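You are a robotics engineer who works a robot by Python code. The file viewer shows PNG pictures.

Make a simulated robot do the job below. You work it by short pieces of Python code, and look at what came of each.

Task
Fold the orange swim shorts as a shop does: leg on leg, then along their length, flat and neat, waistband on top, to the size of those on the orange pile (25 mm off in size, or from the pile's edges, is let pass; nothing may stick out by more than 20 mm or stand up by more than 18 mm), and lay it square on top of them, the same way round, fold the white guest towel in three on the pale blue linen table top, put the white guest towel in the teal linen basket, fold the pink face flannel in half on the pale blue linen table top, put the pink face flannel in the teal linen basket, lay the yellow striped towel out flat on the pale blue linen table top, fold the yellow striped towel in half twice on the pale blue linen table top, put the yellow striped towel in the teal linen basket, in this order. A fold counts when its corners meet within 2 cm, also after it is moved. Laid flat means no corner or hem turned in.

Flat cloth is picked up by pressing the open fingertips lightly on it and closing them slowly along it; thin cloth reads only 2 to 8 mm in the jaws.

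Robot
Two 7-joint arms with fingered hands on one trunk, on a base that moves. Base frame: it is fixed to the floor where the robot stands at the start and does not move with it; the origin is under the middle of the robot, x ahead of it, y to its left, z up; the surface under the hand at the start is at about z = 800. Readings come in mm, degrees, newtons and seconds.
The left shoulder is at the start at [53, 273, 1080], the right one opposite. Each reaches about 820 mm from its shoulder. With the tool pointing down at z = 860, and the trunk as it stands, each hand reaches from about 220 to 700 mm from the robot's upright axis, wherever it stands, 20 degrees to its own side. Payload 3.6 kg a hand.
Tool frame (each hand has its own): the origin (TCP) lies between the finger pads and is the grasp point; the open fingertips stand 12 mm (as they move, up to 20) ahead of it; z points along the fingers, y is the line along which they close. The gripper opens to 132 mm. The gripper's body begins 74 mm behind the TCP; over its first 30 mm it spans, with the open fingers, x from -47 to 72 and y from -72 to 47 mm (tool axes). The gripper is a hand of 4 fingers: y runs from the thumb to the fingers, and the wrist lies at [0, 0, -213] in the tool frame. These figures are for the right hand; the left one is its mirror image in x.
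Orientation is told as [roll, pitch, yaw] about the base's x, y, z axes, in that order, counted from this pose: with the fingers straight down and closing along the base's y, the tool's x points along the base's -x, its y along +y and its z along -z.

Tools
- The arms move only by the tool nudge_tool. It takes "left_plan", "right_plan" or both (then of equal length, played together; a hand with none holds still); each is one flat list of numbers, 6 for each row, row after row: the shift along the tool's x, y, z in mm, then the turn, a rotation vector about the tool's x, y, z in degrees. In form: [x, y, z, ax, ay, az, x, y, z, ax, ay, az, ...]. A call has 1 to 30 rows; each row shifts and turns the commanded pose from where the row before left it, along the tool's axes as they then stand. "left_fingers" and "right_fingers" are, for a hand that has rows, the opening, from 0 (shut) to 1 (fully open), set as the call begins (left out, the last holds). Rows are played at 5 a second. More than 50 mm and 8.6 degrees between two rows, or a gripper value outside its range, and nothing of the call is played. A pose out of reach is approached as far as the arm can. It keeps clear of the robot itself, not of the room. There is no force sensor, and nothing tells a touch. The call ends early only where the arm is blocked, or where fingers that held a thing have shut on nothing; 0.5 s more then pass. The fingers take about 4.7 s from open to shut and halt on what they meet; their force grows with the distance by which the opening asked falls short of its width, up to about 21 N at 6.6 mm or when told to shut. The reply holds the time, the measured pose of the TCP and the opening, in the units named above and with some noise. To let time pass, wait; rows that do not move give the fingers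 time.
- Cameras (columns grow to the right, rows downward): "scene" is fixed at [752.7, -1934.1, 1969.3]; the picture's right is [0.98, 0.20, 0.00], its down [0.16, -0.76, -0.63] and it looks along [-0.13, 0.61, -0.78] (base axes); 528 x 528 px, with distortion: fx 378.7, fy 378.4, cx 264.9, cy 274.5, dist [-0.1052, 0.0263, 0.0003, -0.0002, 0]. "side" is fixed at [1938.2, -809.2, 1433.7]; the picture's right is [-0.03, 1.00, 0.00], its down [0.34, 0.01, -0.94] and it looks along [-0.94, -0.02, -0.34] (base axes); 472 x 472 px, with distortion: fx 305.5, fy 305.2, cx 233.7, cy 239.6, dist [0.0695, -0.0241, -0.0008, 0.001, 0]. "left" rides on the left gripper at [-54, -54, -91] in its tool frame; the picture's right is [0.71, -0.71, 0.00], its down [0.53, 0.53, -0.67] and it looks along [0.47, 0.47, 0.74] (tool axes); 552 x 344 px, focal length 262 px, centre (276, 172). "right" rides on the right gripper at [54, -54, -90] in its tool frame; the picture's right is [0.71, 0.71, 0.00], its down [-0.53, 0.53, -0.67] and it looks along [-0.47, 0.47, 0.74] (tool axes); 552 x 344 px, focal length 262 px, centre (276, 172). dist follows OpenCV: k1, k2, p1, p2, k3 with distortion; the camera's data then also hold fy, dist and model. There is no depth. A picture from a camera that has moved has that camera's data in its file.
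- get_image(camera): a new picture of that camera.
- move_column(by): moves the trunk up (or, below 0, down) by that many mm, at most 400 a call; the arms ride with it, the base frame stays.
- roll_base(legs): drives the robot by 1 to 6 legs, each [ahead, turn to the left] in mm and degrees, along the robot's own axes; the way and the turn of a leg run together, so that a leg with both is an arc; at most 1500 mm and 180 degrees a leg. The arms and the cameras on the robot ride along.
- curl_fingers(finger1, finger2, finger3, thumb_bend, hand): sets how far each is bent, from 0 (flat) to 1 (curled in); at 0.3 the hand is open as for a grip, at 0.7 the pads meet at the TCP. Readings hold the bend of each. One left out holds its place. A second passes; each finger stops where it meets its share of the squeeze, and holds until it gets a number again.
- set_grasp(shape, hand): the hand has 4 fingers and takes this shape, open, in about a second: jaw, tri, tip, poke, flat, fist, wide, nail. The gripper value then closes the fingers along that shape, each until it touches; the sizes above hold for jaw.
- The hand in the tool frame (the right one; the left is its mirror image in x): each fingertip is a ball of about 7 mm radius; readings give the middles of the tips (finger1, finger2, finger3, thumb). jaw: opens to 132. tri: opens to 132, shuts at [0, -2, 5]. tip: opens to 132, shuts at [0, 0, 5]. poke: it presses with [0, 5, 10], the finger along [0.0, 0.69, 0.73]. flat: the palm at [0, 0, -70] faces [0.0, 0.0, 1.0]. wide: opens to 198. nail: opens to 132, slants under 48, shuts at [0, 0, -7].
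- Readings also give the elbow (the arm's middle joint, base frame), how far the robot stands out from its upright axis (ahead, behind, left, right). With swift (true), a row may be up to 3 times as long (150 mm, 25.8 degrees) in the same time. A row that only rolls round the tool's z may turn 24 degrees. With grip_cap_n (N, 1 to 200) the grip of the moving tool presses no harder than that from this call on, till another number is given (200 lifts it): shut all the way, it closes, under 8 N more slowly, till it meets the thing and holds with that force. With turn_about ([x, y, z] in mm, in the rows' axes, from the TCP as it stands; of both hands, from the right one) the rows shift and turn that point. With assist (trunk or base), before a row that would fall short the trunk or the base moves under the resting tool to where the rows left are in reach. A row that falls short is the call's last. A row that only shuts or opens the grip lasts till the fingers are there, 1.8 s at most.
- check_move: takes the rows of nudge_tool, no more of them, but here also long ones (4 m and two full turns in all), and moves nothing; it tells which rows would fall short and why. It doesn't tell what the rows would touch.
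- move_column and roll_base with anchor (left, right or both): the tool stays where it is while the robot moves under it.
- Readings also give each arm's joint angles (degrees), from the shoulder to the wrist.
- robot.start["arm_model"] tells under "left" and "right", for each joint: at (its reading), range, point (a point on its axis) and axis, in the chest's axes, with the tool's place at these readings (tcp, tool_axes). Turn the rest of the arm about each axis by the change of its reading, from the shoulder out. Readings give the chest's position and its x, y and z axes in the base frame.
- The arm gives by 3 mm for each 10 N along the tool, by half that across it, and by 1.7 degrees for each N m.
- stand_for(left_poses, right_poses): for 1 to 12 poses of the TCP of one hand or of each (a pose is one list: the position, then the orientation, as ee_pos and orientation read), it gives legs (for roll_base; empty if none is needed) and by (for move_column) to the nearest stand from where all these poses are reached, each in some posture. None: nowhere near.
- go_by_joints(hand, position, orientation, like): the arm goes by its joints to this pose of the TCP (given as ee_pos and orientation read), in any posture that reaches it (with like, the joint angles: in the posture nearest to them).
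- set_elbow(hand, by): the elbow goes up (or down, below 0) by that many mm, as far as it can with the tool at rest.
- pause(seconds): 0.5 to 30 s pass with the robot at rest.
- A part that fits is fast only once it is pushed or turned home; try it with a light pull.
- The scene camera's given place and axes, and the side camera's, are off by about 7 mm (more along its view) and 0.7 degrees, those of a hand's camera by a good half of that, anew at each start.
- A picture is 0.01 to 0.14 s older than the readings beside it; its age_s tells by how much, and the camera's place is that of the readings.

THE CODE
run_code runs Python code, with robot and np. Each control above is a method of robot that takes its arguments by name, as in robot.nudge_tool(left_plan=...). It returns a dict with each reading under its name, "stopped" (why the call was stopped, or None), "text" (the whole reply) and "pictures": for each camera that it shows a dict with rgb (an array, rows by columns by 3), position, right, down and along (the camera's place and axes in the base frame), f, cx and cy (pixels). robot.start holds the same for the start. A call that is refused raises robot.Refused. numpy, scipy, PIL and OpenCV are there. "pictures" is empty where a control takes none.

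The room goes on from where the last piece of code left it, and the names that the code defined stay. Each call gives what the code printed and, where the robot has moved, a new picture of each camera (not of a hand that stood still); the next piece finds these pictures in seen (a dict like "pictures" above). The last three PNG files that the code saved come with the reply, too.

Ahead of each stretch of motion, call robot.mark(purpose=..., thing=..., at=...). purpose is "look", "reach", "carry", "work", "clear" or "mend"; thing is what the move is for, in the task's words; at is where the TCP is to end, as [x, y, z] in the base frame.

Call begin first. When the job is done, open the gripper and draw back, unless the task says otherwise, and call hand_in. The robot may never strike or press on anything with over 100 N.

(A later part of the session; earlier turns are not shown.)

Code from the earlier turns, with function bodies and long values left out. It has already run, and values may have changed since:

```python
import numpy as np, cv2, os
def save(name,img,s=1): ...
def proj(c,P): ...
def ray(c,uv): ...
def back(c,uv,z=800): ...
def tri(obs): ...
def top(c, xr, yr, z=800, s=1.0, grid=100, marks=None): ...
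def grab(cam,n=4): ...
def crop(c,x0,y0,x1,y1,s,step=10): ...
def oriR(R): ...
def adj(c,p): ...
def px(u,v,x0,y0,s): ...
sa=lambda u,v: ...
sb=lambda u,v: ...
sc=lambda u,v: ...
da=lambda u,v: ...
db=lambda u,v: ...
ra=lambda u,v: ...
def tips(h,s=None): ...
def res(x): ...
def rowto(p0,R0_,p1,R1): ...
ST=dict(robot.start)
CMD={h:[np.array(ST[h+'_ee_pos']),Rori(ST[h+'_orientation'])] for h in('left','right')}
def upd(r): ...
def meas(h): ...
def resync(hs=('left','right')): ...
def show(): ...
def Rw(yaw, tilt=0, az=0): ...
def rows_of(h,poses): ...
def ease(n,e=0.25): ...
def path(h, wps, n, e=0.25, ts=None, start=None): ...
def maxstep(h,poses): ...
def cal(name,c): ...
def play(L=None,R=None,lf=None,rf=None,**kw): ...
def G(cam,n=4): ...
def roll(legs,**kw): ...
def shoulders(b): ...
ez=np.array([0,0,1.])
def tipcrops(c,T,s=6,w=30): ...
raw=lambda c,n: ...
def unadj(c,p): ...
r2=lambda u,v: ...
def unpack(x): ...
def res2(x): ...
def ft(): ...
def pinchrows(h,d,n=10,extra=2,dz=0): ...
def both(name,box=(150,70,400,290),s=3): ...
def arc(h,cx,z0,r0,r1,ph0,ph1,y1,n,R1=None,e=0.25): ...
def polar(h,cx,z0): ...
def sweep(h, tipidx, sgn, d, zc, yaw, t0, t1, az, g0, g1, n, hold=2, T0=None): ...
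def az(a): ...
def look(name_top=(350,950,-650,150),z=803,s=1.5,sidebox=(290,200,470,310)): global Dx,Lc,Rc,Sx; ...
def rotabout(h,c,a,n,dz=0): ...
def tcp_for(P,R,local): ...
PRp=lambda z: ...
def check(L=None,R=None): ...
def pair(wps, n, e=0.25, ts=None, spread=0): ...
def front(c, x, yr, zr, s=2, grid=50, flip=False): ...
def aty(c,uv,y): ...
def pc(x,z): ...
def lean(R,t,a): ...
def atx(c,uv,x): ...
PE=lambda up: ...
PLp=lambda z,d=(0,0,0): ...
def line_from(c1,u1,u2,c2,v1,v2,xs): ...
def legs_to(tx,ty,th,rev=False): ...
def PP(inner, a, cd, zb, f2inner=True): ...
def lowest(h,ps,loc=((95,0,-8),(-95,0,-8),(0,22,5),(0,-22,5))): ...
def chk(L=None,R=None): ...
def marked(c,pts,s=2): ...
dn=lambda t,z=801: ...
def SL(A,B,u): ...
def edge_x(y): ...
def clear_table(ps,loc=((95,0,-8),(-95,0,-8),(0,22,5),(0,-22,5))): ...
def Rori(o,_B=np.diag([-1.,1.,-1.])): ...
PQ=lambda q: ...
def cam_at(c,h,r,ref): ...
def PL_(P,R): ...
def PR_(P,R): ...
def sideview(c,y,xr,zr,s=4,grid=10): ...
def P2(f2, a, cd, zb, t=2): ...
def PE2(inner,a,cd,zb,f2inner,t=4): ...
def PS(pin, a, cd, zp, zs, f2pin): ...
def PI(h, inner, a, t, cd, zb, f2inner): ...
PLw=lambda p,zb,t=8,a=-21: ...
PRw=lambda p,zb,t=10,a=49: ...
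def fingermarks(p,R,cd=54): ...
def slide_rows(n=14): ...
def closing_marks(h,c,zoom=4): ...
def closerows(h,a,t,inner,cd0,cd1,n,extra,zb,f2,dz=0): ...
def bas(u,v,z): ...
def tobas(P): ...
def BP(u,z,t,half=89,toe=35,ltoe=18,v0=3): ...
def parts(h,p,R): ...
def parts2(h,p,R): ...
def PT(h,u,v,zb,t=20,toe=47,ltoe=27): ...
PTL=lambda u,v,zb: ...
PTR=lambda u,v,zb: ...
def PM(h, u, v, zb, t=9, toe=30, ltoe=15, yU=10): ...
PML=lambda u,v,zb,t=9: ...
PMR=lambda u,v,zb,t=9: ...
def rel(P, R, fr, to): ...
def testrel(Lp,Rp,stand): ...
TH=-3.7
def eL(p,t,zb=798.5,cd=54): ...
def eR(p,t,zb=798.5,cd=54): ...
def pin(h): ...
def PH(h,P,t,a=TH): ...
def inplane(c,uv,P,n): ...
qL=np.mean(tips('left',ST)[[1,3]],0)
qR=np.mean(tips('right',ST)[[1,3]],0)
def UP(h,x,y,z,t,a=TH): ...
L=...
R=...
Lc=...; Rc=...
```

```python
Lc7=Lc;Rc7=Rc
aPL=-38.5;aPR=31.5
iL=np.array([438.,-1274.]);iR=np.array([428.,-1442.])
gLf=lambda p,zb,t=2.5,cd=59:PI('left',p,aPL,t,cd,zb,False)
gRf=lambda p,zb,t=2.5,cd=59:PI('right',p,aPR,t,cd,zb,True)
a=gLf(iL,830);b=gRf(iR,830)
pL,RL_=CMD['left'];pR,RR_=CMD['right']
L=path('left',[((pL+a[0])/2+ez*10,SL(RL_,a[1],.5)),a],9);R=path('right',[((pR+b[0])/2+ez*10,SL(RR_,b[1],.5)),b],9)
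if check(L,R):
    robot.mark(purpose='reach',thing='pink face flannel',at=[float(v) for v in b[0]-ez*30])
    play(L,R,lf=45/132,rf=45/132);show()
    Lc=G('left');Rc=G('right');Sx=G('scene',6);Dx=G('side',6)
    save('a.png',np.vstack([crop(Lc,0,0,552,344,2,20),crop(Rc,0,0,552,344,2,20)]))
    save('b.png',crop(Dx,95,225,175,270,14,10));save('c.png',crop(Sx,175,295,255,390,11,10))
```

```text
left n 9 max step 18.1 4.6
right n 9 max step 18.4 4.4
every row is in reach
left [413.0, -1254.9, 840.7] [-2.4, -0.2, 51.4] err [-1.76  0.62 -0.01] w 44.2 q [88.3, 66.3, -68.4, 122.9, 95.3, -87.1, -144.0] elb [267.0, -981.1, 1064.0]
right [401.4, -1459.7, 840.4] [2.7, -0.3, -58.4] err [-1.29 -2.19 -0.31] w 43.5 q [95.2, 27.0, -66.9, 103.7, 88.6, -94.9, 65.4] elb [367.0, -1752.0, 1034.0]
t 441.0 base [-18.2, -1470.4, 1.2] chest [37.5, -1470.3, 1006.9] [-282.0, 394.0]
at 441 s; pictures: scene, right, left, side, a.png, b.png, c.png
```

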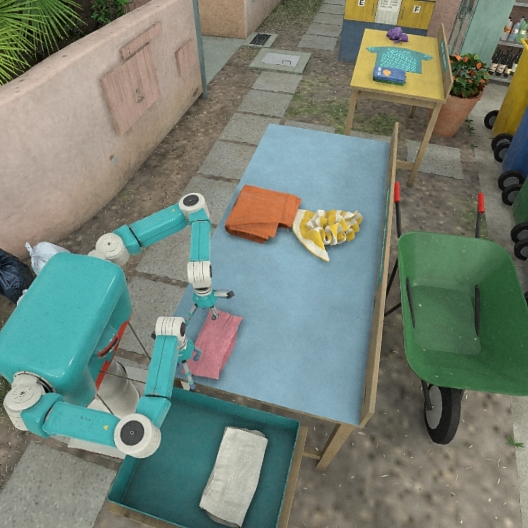

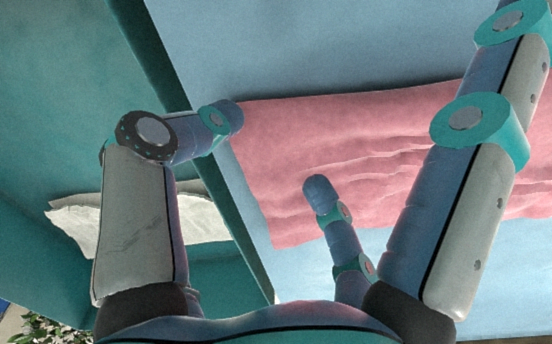

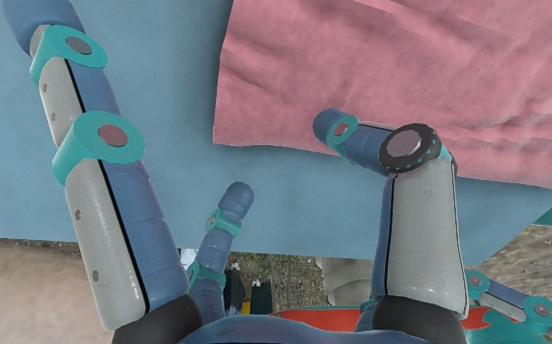

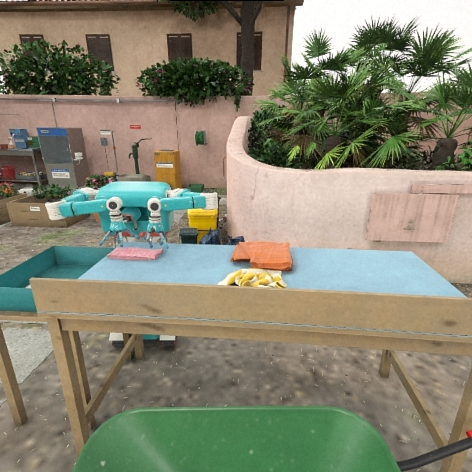

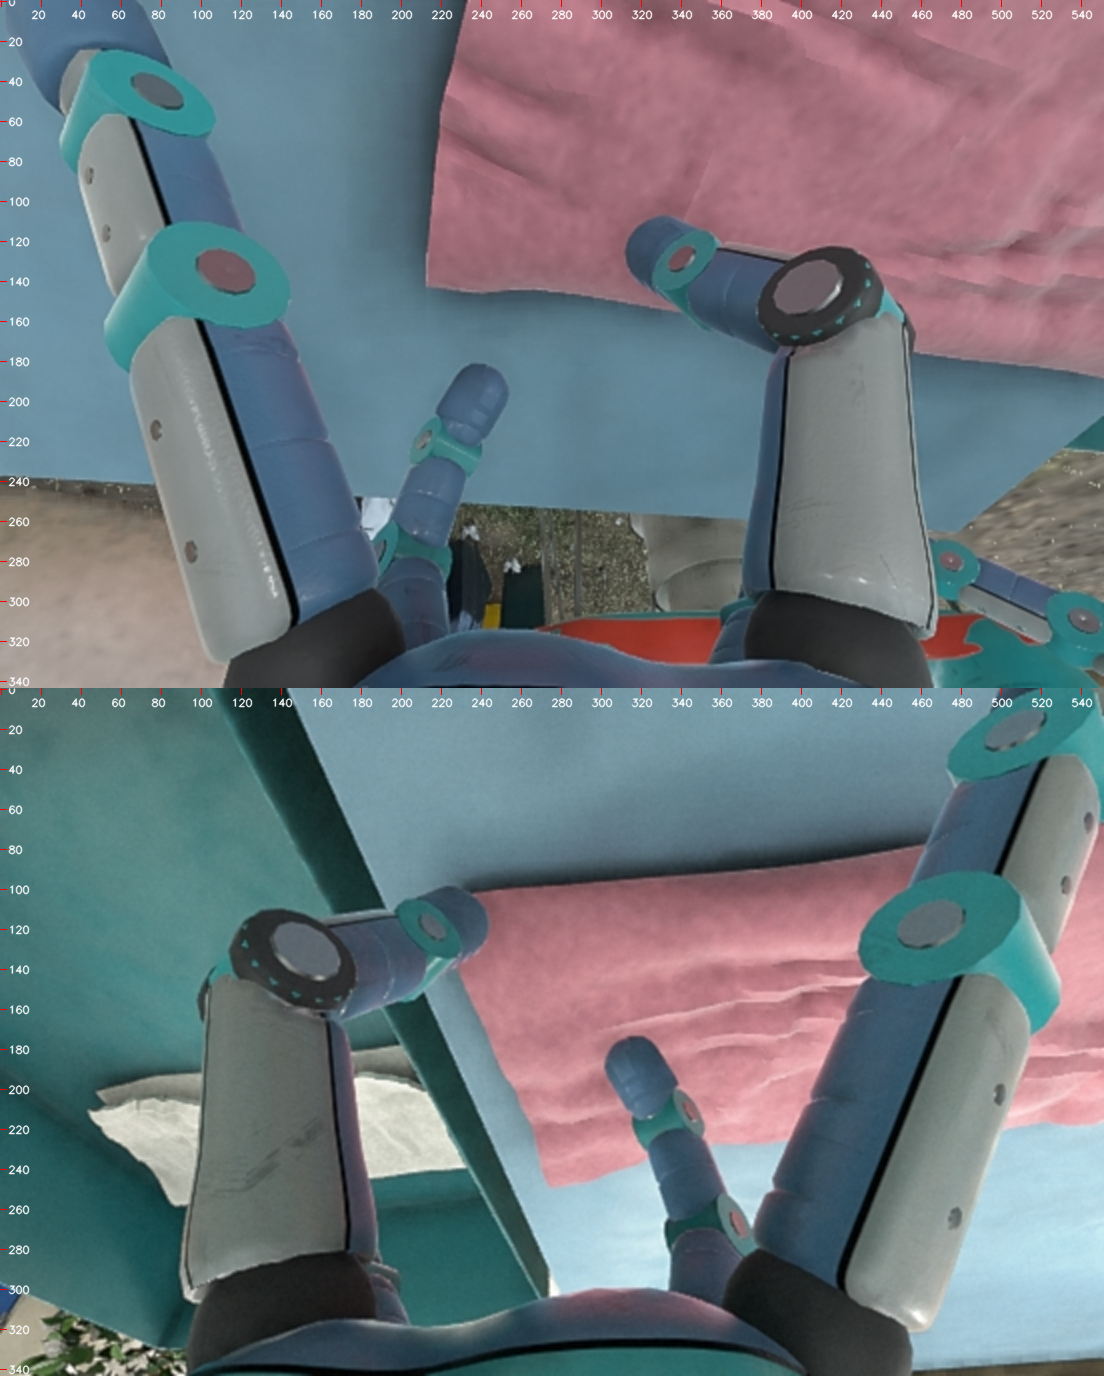

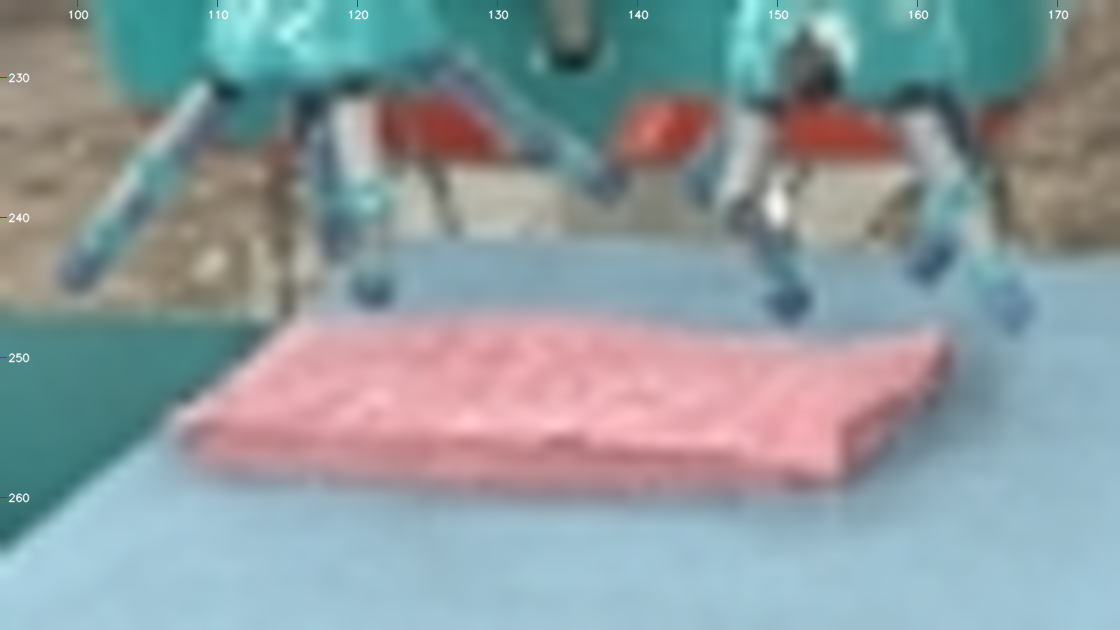

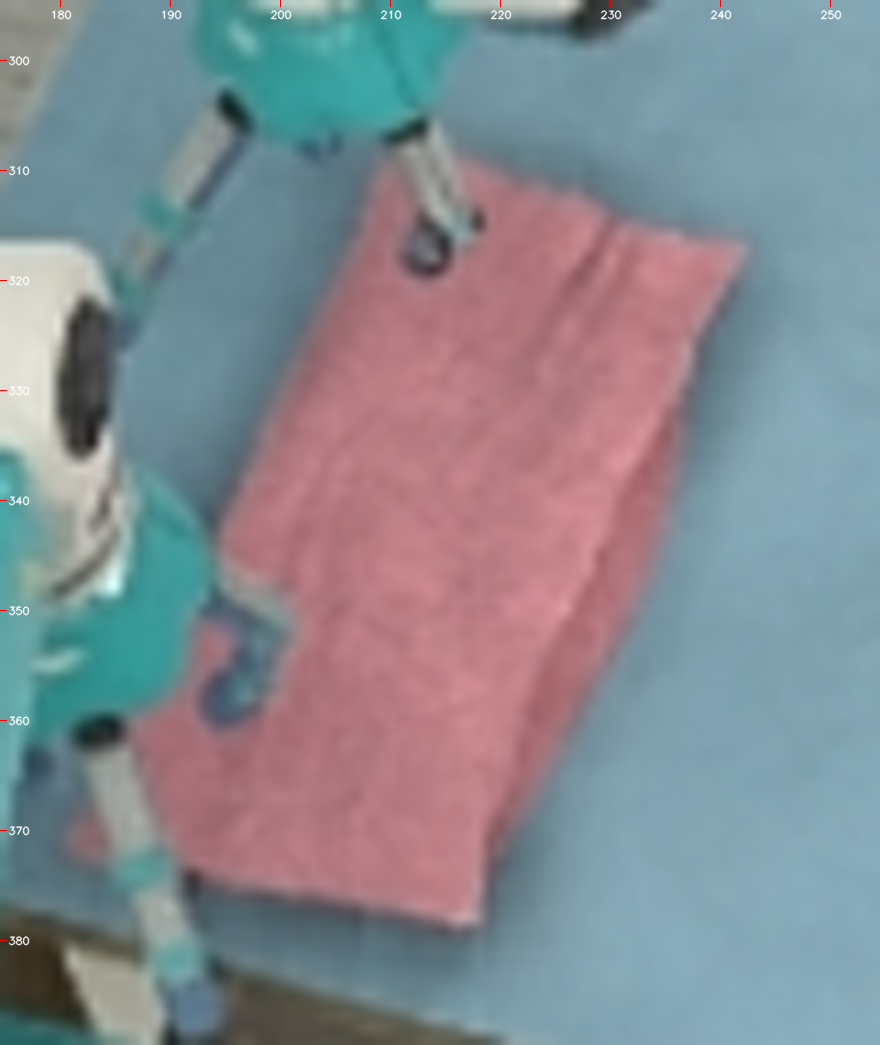

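```python
print('R top',tri([(Rc7,(223,114)),(Rc,(273,249))]),'lower was (515,-1484)')
print('L top',tri([(Lc7,(229,126)),(Sx,(242.3,316.5))]),back(Lc7,[(229,126)],808),'L lower',back(Lc7,[(222,128)],802))
print('L fold',np.round(back(Lc,[(213,143),(250,145),(300,150),(340,157),(460,176)],803),1))
print('R fold',np.round(back(Rc,[(240,101),(300,98),(350,95),(400,89),(460,79)],800),1))
```

```text
R top (array([  514.35, -1490.86,   817.5 ]), [1.6, 1.6]) lower was (515,-1484)
L top (array([  534.86, -1235.98,   807.7 ]), [4.9, 4.9]) [  529.82 -1234.46   808.  ] L lower [  522.19 -1233.71   802.  ]
L fold [[  400.2 -1218.8   803. ]
 [  400.7 -1240.3   803. ]
 [  399.8 -1270.4   803. ]
 [  396.8 -1296.1   803. ]
 [  388.3 -1381.4   803. ]]
R fold [[  388.3 -1476.    800. ]
 [  394.6 -1444.5   800. ]
 [  399.4 -1418.4   800. ]
 [  402.5 -1392.6   800. ]
 [  404.4 -1362.9   800. ]]
at 441 s; pictures: none, as the robot has not moved
```

```python
iL=np.array([438.,-1277.]);iR=np.array([429.5,-1440.])
play(path('left',[gLf(iL,800)],5),path('right',[gRf(iR,800)],5));show()
for h in('left','right'):print(np.round(tips(h,ST),1),ST[h+'_fingertips'])
Lc=G('left');Rc=G('right')
save('a.png',np.hstack([crop(Lc,170,80,370,240,4,10),crop(Rc,170,70,370,230,4,10)]))
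```

```text
left [413.6, -1258.0, 812.8] [-2.8, -0.2, 51.6] err [-1.16  0.52  2.09] w 45.1 q [85.3, 64.8, -70.1, 123.1, 90.9, -84.8, -143.0] elb [271.0, -982.0, 1047.9]
right [403.8, -1456.8, 813.1] [3.1, -0.2, -58.4] err [-0.39 -1.29  2.39] w 44.9 q [92.7, 26.0, -69.0, 103.3, 85.1, -92.8, 65.1] elb [367.0, -1752.0, 1018.0]
t 442.4 base [-18.2, -1470.4, 1.2] chest [37.1, -1470.3, 1007.1] [-282.0, 394.0]
[[  471.4 -1183.8   819.8]
 [  391.2 -1240.5   806.5]
 [  353.5 -1332.6   821.9]
 [  435.1 -1275.6   809.6]] [[-94.1, 0.5, -6.7], [0.2, 28.7, 4.9], [95.8, 0.3, -9.5], [0.4, -27.6, 4.6]]
[[  352.5 -1375.6   821.6]
 [  427.5 -1442.3   810.6]
 [  453.5 -1538.9   821.8]
 [  379.1 -1471.6   806.7]] [[96.0, -0.7, -8.9], [0.0, 27.6, 4.0], [-96.0, -0.2, -8.4], [0.4, -29.1, 4.8]]
at 442 s; pictures: scene, right, left, side, a.png
```

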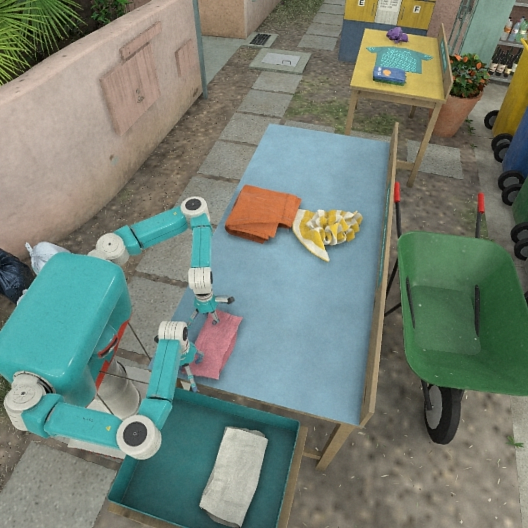

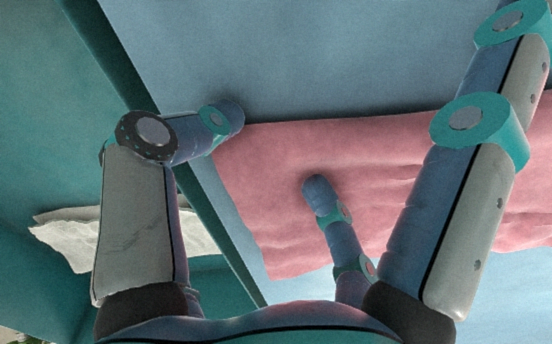

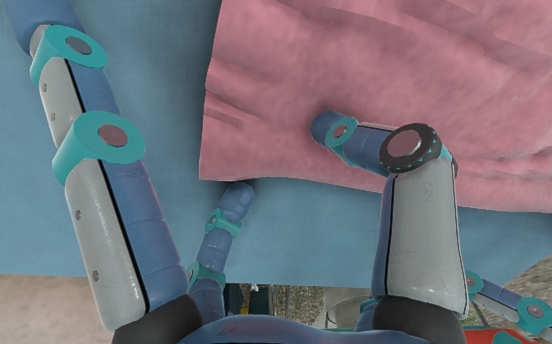

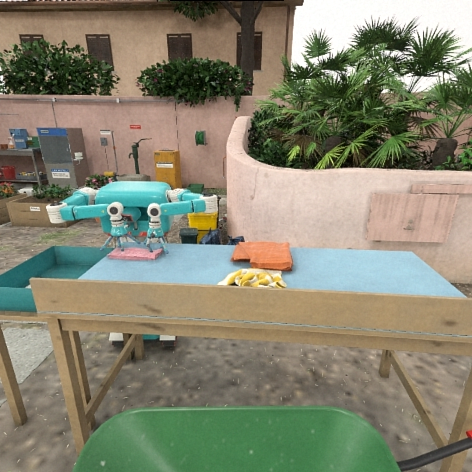

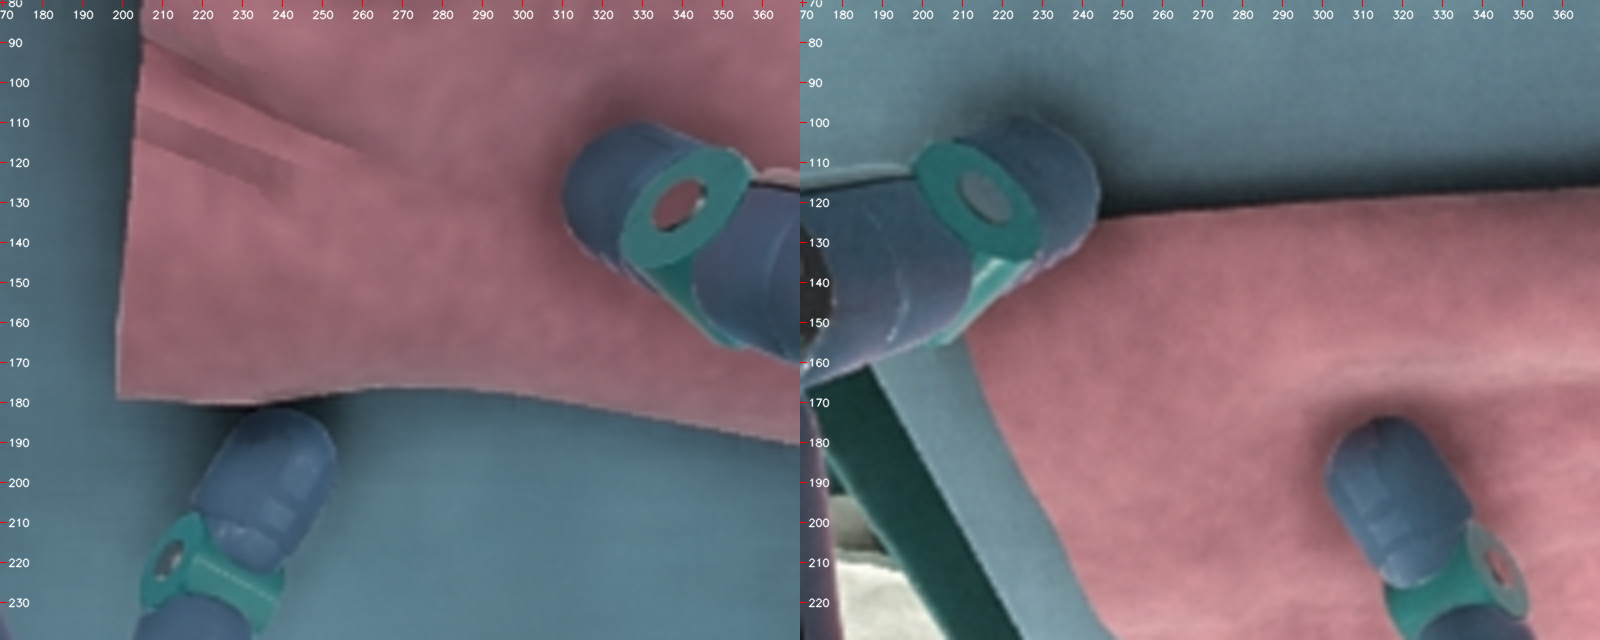

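```python
L=[];R=[]
for i in range(10):
    u=min(1,(i+1)/7);cd=59+(20-59)*u;t=np.degrees(np.arcsin(4.2/cd))
    L.append(gLf(iL,800.3,t,cd));R.append(gRf(iR,800.6,t,cd))
play(L,R,lf=0,rf=0);show()
for h in('left','right'):print(np.round(tips(h,ST),1),ST[h+'_fingertips'])
Lc=G('left');Rc=G('right')
save('a.png',np.hstack([crop(Lc,170,80,370,240,4,10),crop(Rc,170,70,370,230,4,10)]))
```

```text
left [428.0, -1270.7, 812.7] [-12.4, -0.2, 51.3] err [-1.53 -0.44  2.61] w 0.3 q [82.5, 66.9, -68.2, 126.4, 83.9, -77.5, -141.8] elb [260.8, -971.1, 1041.0]
right [419.5, -1447.3, 813.0] [12.6, 0.0, -58.4] err [-0.77 -1.64  2.61] w 2.5 q [92.0, 27.5, -69.6, 107.6, 76.1, -88.5, 67.8] elb [367.0, -1761.1, 1016.0]
t 444.9 base [-18.2, -1470.4, 1.2] chest [37.1, -1470.3, 1006.9] [-282.0, 394.0]
[[  482.3 -1201.1   816. ]
 [  422.8 -1266.4   805.1]
 [  372.7 -1338.7   814.8]
 [  433.9 -1275.1   808.6]] [[-88.3, 0.5, -3.2], [-0.1, 8.2, 6.0], [87.6, 0.1, -2.5], [-0.2, -6.3, 5.6]]
[[  373.  -1373.1   814.8]
 [  428.4 -1441.    810.3]
 [  465.9 -1522.4   816.6]
 [  416.1 -1450.2   807.2]] [[87.6, -0.3, -1.9], [0.7, 10.0, 5.0], [-88.3, 0.9, -3.5], [-0.7, -5.6, 4.7]]
at 445 s; pictures: scene, right, left, side, a.png
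```

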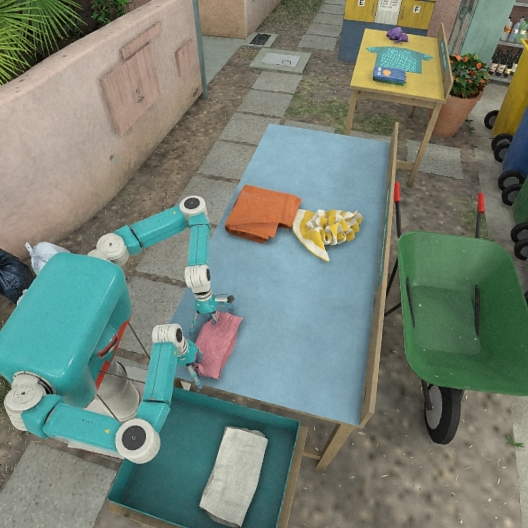

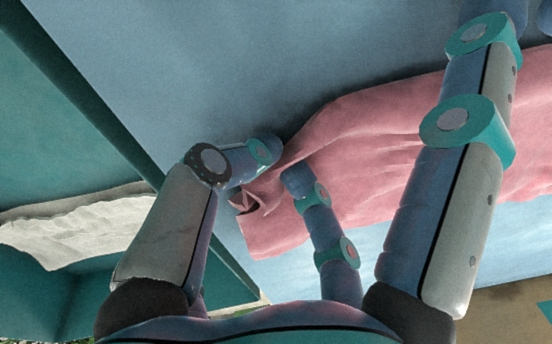

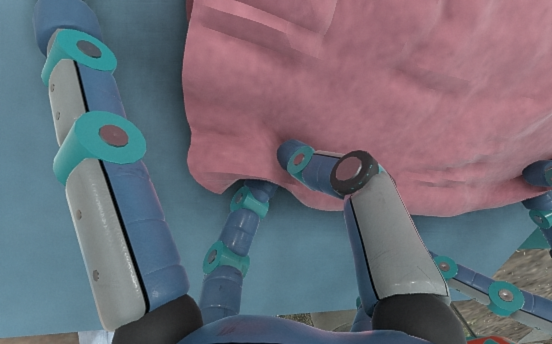

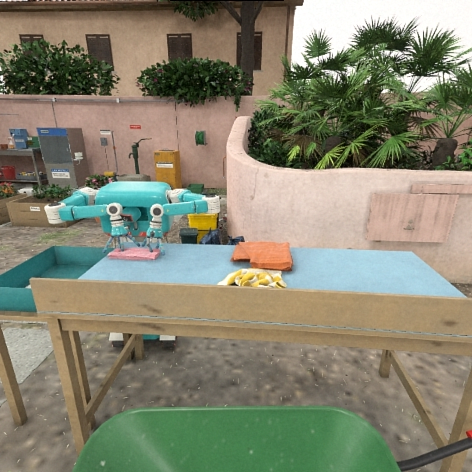

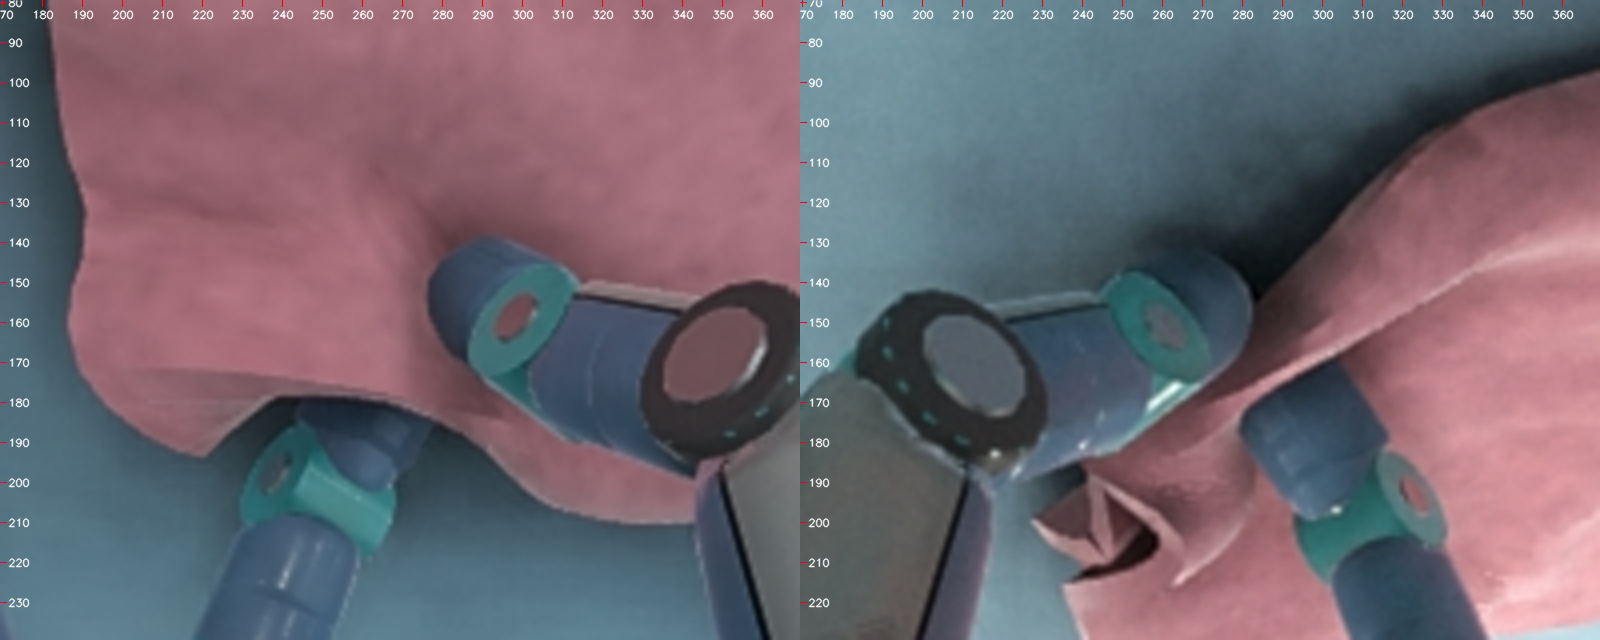

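```python
C=(CMD['left'][0]+CMD['right'][0])/2
L4,R4=pair([(C+np.array([8,-1,45.]),0,3,-4),(C+np.array([40,-6,100.]),0,7,-4),(C+np.array([85,-25,140.]),0,10,-4)],12,spread=-2)
if check(L4,R4):
    robot.mark(purpose='carry',thing='pink face flannel',at=[570,-1810,700])
    play(L4,R4);show()
    for h in('left','right'):print(np.round(tips(h,ST),1),ST[h+'_fingertips'])
    Lc=G('left');Rc=G('right');Dx=G('side');Sx=G('scene')
    save('a.png',np.vstack([crop(Lc,0,0,552,344,2,20),crop(Rc,0,0,552,344,2,20)]))
    save('b.png',np.hstack([crop(Dx,85,180,185,280,8),crop(Sx,170,280,270,380,8)]))
```

```text
left n 12 max step 17.3 1.1
right n 12 max step 17.3 1.1
every row is in reach
left [512.6, -1295.4, 949.2] [-20.2, -5.7, 52.1] err [-1.92  0.86 -0.64] w 0.3 q [98.1, 61.7, -62.6, 109.0, 90.7, -85.4, -149.8] elb [283.0, -1011.2, 1099.9]
right [503.9, -1470.9, 951.1] [20.6, -6.1, -59.0] err [-1.37 -1.24  0.46] w 1.6 q [104.9, 33.9, -62.7, 96.5, 81.7, -94.3, 53.4] elb [356.9, -1772.9, 1098.1]
t 447.8 base [-18.2, -1470.4, 1.2] chest [38.0, -1470.3, 1005.4] [-282.0, 394.0]
[[  559.5 -1237.4   953.5]
 [  508.7 -1291.2   940.8]
 [  468.7 -1354.5   938.2]
 [  519.1 -1299.8   946.2]] [[-74.6, -0.2, 3.4], [-0.1, 8.2, 6.0], [74.3, -0.3, 4.0], [-0.2, -6.3, 5.6]]
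[[  467.  -1406.1   940. ]
 [  513.1 -1464.7   949.9]
 [  543.5 -1535.    955.6]
 [  501.5 -1473.9   944.8]] [[75.3, 0.5, 3.5], [0.7, 10.0, 5.0], [-75.4, -0.4, 3.6], [-0.7, -5.6, 4.7]]
at 449 s; pictures: scene, right, left, side, a.png, b.png
```

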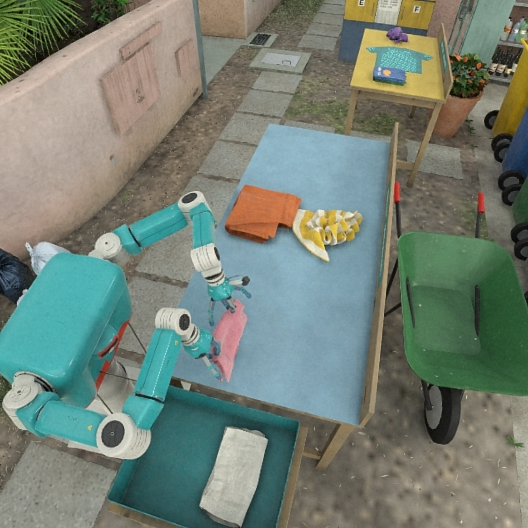

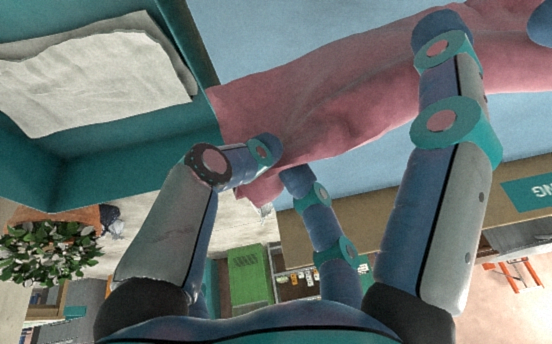

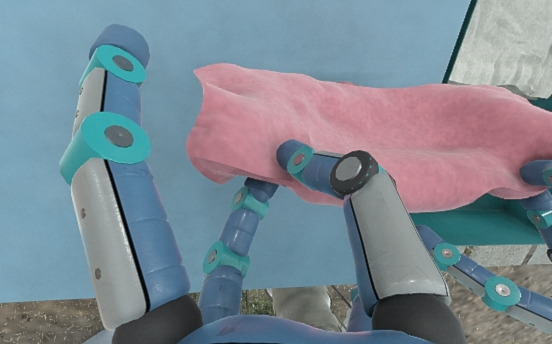

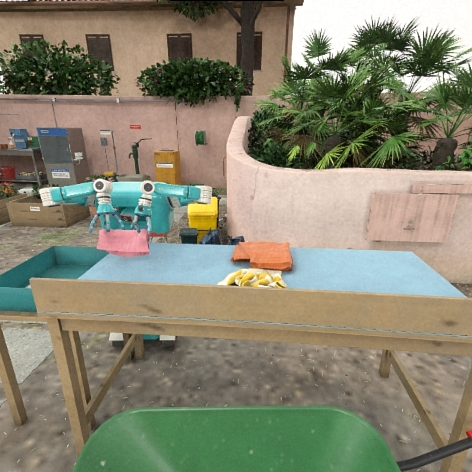

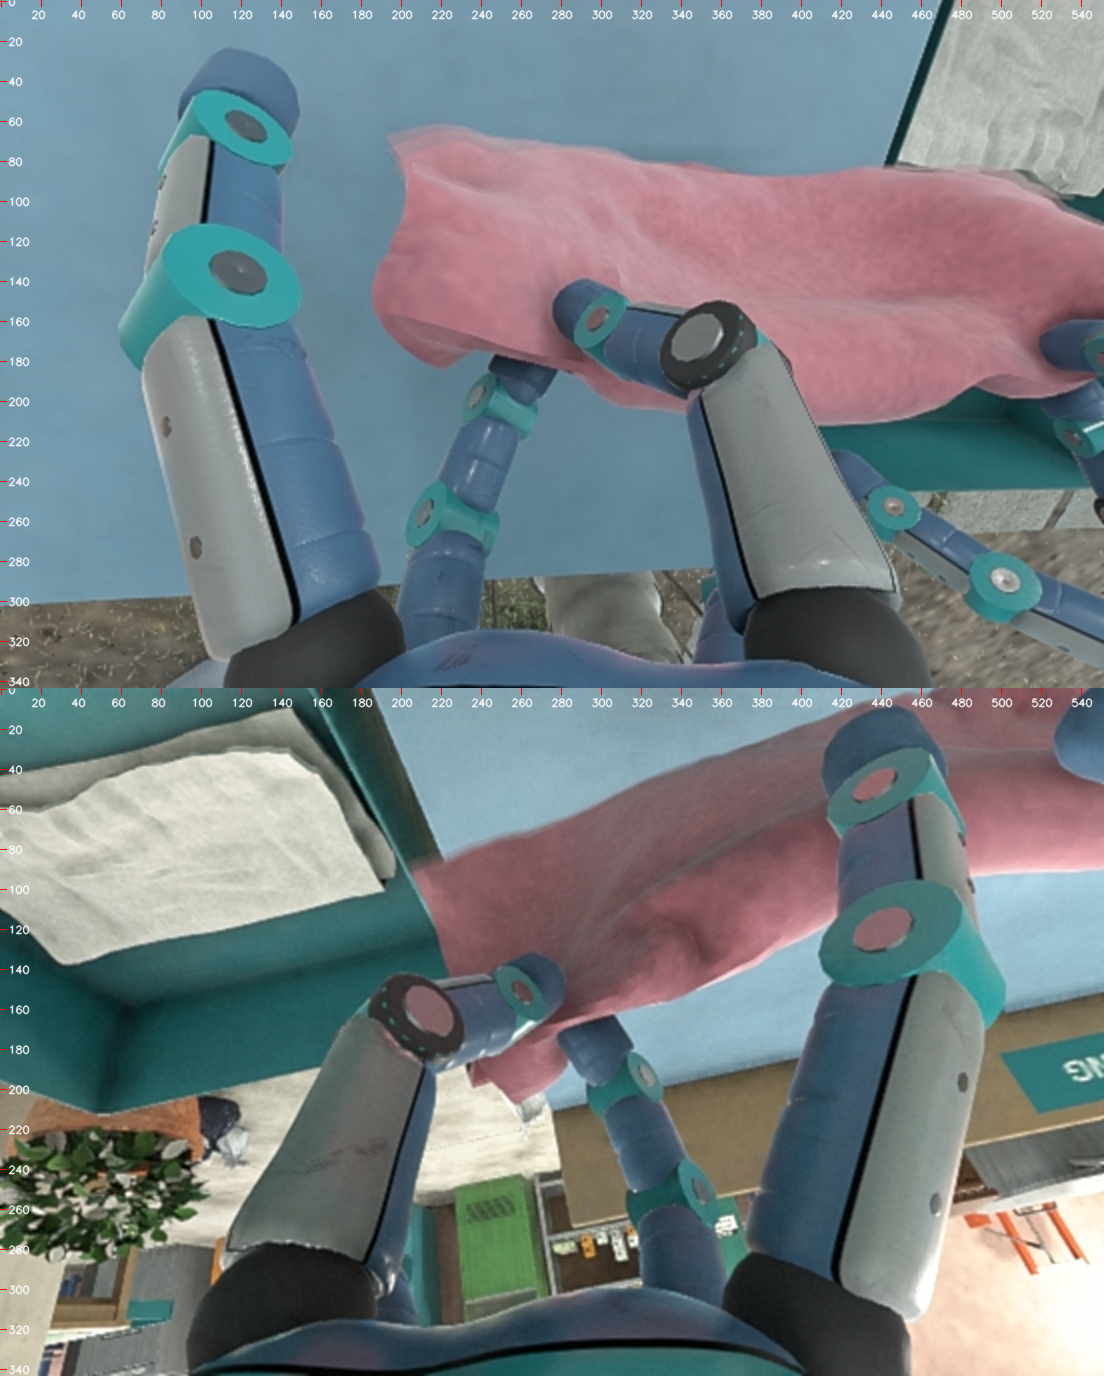

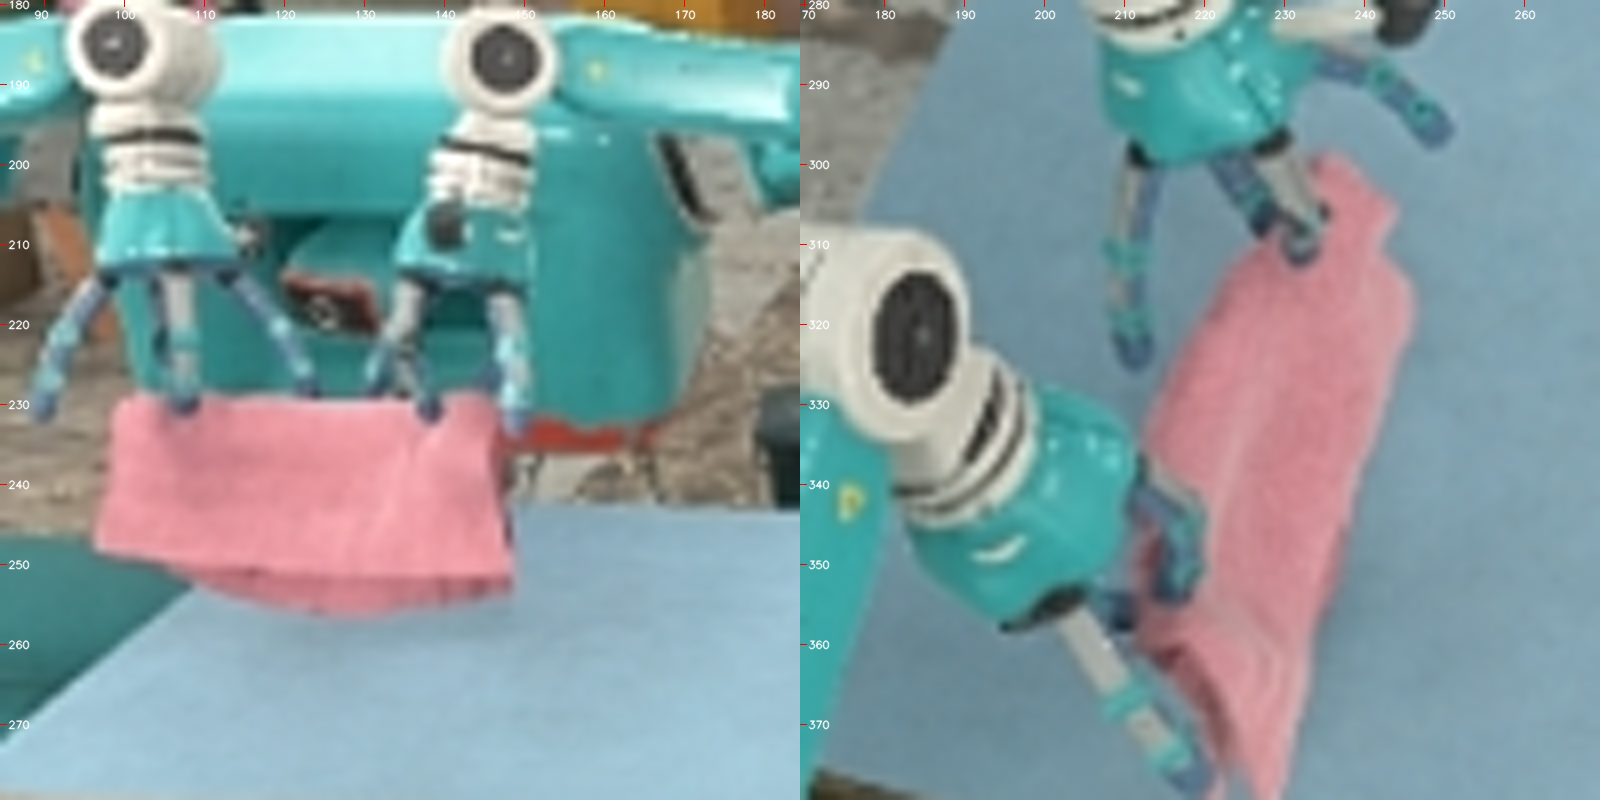

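```python
roll([[0,-15]]);show()
kL=pin('left');kR=pin('right')
print(np.linalg.norm(np.mean(tips('left',ST)[[1,3]],0)-np.mean(tips('right',ST)[[1,3]],0)))
for u,z,t in((345,880,28),(345,800,28),(280,705,22)):
    a,b=BP(u,z,t,half=86,v0=0,ltoe=20);print(u,z);chk([a],[b]) if False else check([a],[b])
Lc=G('left');Rc=G('right');Dx=G('side');Sx=G('scene')
save('b.png',np.hstack([crop(Dx,50,180,150,280,8),crop(Sx,160,330,260,430,8)]))
```

```text
left [540.4, -1441.7, 949.0] [-20.3, -5.6, 37.2] err [0. 0. 0.] w 0.3 q [98.1, 61.7, -62.6, 109.2, 90.7, -85.3, -149.6] elb [393.1, -1108.1, 1099.8]
right [487.6, -1608.7, 950.7] [20.6, -6.1, -73.8] err [0. 0. 0.] w 1.6 q [104.9, 33.9, -62.7, 96.5, 81.6, -94.3, 53.4] elb [267.8, -1863.0, 1098.1]
t 451.2 base [-13.9, -1475.9, -13.4] chest [37.4, -1488.2, 1005.5] [-280.0, 395.0]
173.33439141138342
345 880
left n 1 max step 238.5 16.4
STEP TOO LONG
right n 1 max step 265.9 15.4
STEP TOO LONG
every row is in reach
345 800
left n 1 max step 271.0 16.4
STEP TOO LONG
right n 1 max step 296.4 15.4
STEP TOO LONG
every row is in reach
280 705
left n 1 max step 311.9 14.9
STEP TOO LONG
right n 1 max step 327.2 14.0
STEP TOO LONG
every row is in reach
at 452 s; pictures: scene, right, left, side, b.png
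```

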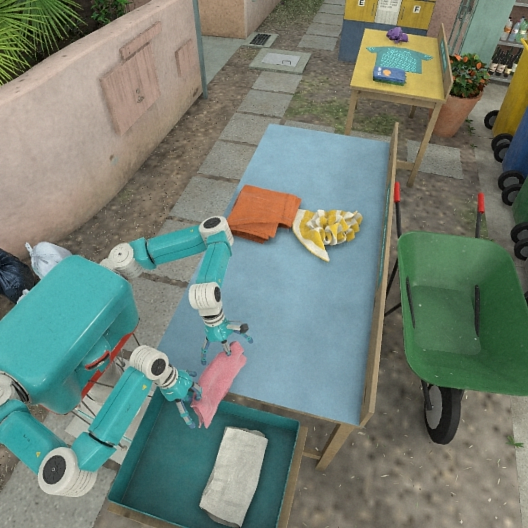

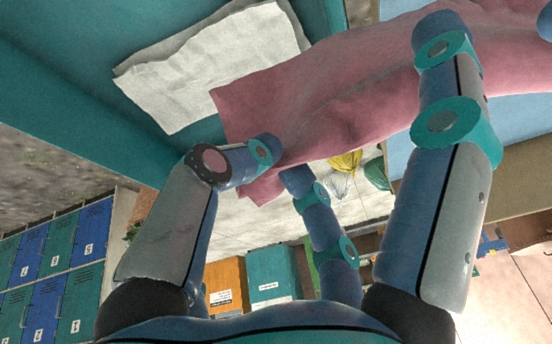

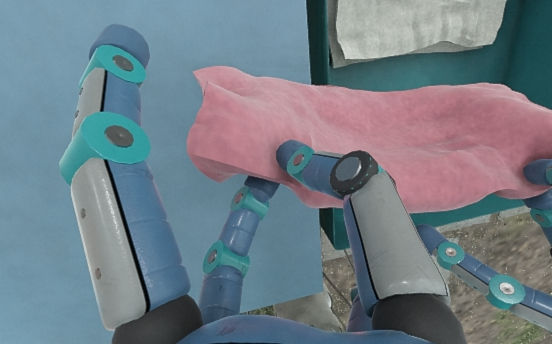

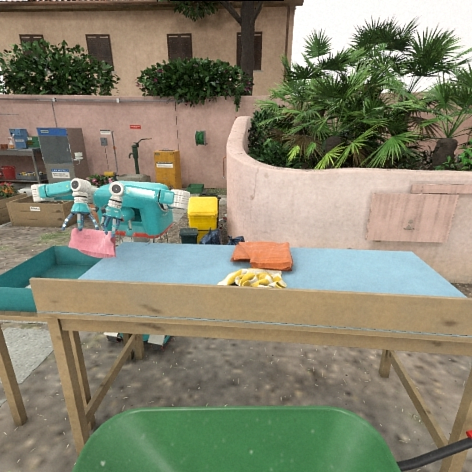

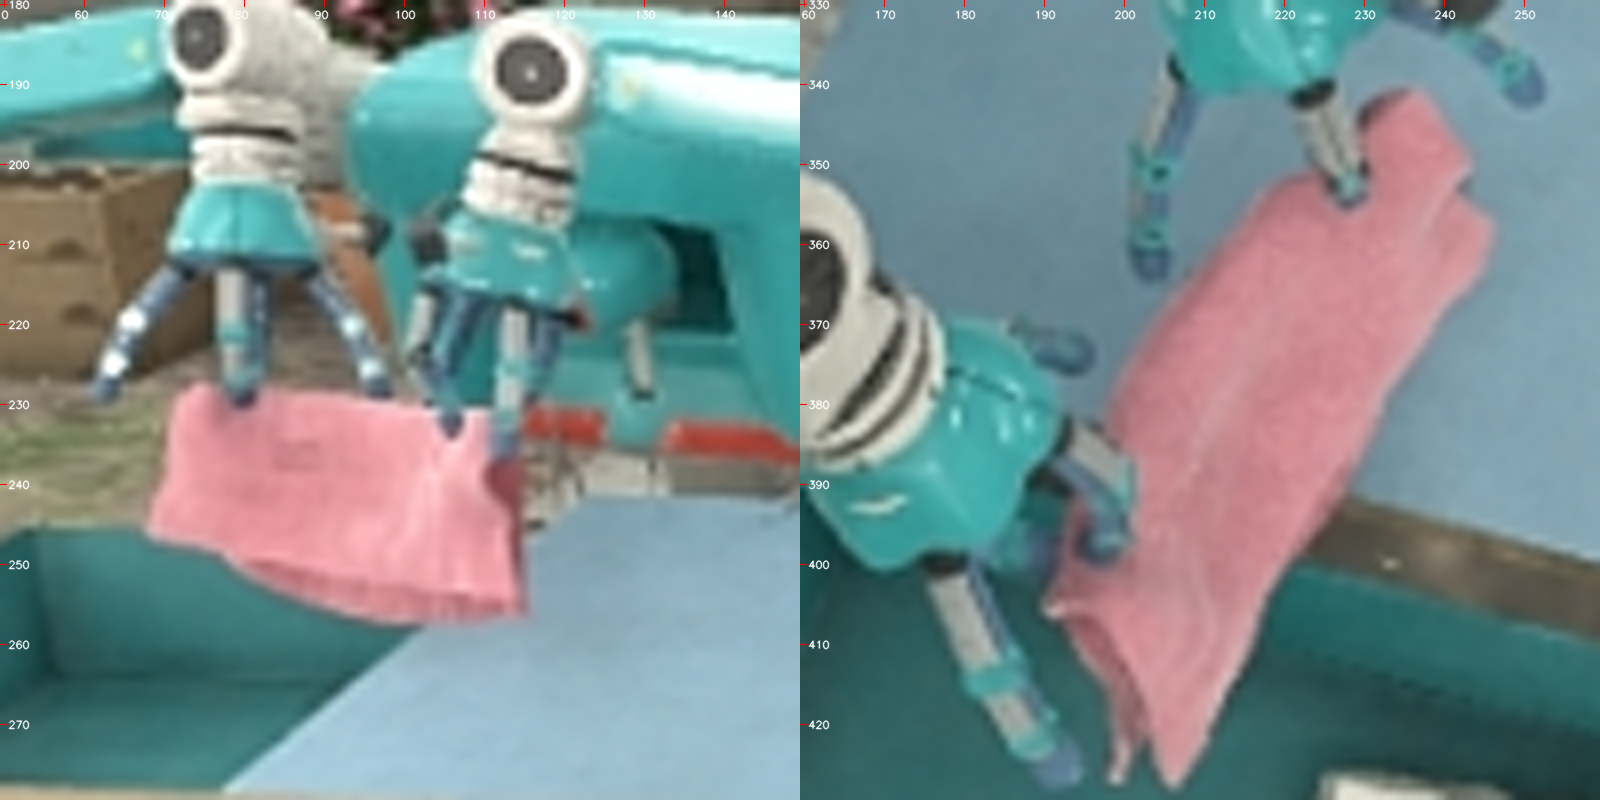

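```python
BPf=lambda u,z,t,v0=0:BP(u,z,t,half=86,v0=v0,ltoe=20)
w=[BPf(305,950,25,70),BPf(345,915,28,4),BPf(348,845,28,0)]
L=path('left',[x[0] for x in w],18);R=path('right',[x[1] for x in w],18)
print([round(float(np.linalg.norm((p+Q@kL)-(q+S@kR))),1) for (p,Q),(q,S) in zip(L,R)])
if check(L,R):
    play(L,R);show()
    for h in('left','right'):print(np.round(tobas(tips(h,ST))))
    Lc=G('left');Rc=G('right');Dx=G('side');Sx=G('scene')
    save('a.png',np.vstack([crop(Lc,0,0,552,344,2,20),crop(Rc,0,0,552,344,2,20)]))
    save('b.png',crop(Sx,170,380,310,528,7,20))
```

```text
[172.0, 170.1, 167.9, 165.6, 163.9, 162.7, 161.9, 161.6, 161.5, 159.8, 161.1, 165.0, 169.8, 171.6, 171.8, 172.0, 172.0, 172.0]
left n 18 max step 23.9 2.0
right n 18 max step 25.6 1.7
every row is in reach
left [659.2, -1639.9, 849.7] [-26.9, -7.3, 52.7] err [-0.15  0.51 -0.72] w 0.4 q [101.2, 18.4, -75.3, 52.9, 73.1, -70.8, -147.0] elb [403.0, -1336.0, 1047.1]
right [645.0, -1817.1, 848.9] [27.3, -7.0, -60.6] err [-0.51 -2.93  0.62] w 1.5 q [87.3, 42.1, -61.2, 63.4, 79.4, -68.7, -5.9] elb [243.9, -1930.1, 1017.1]
t 457.2 base [-13.9, -1475.9, -13.4] chest [37.4, -1488.4, 1005.0] [-280.0, 395.0]
[[388. 148. 856.]
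 [343.  90. 841.]
 [307.  25. 837.]
 [353.  83. 849.]]
[[ 305.  -28.  837.]
 [ 353.  -84.  849.]
 [ 386. -153.  855.]
 [ 343.  -92.  842.]]
at 458 s; pictures: scene, right, left, side, a.png, b.png
```

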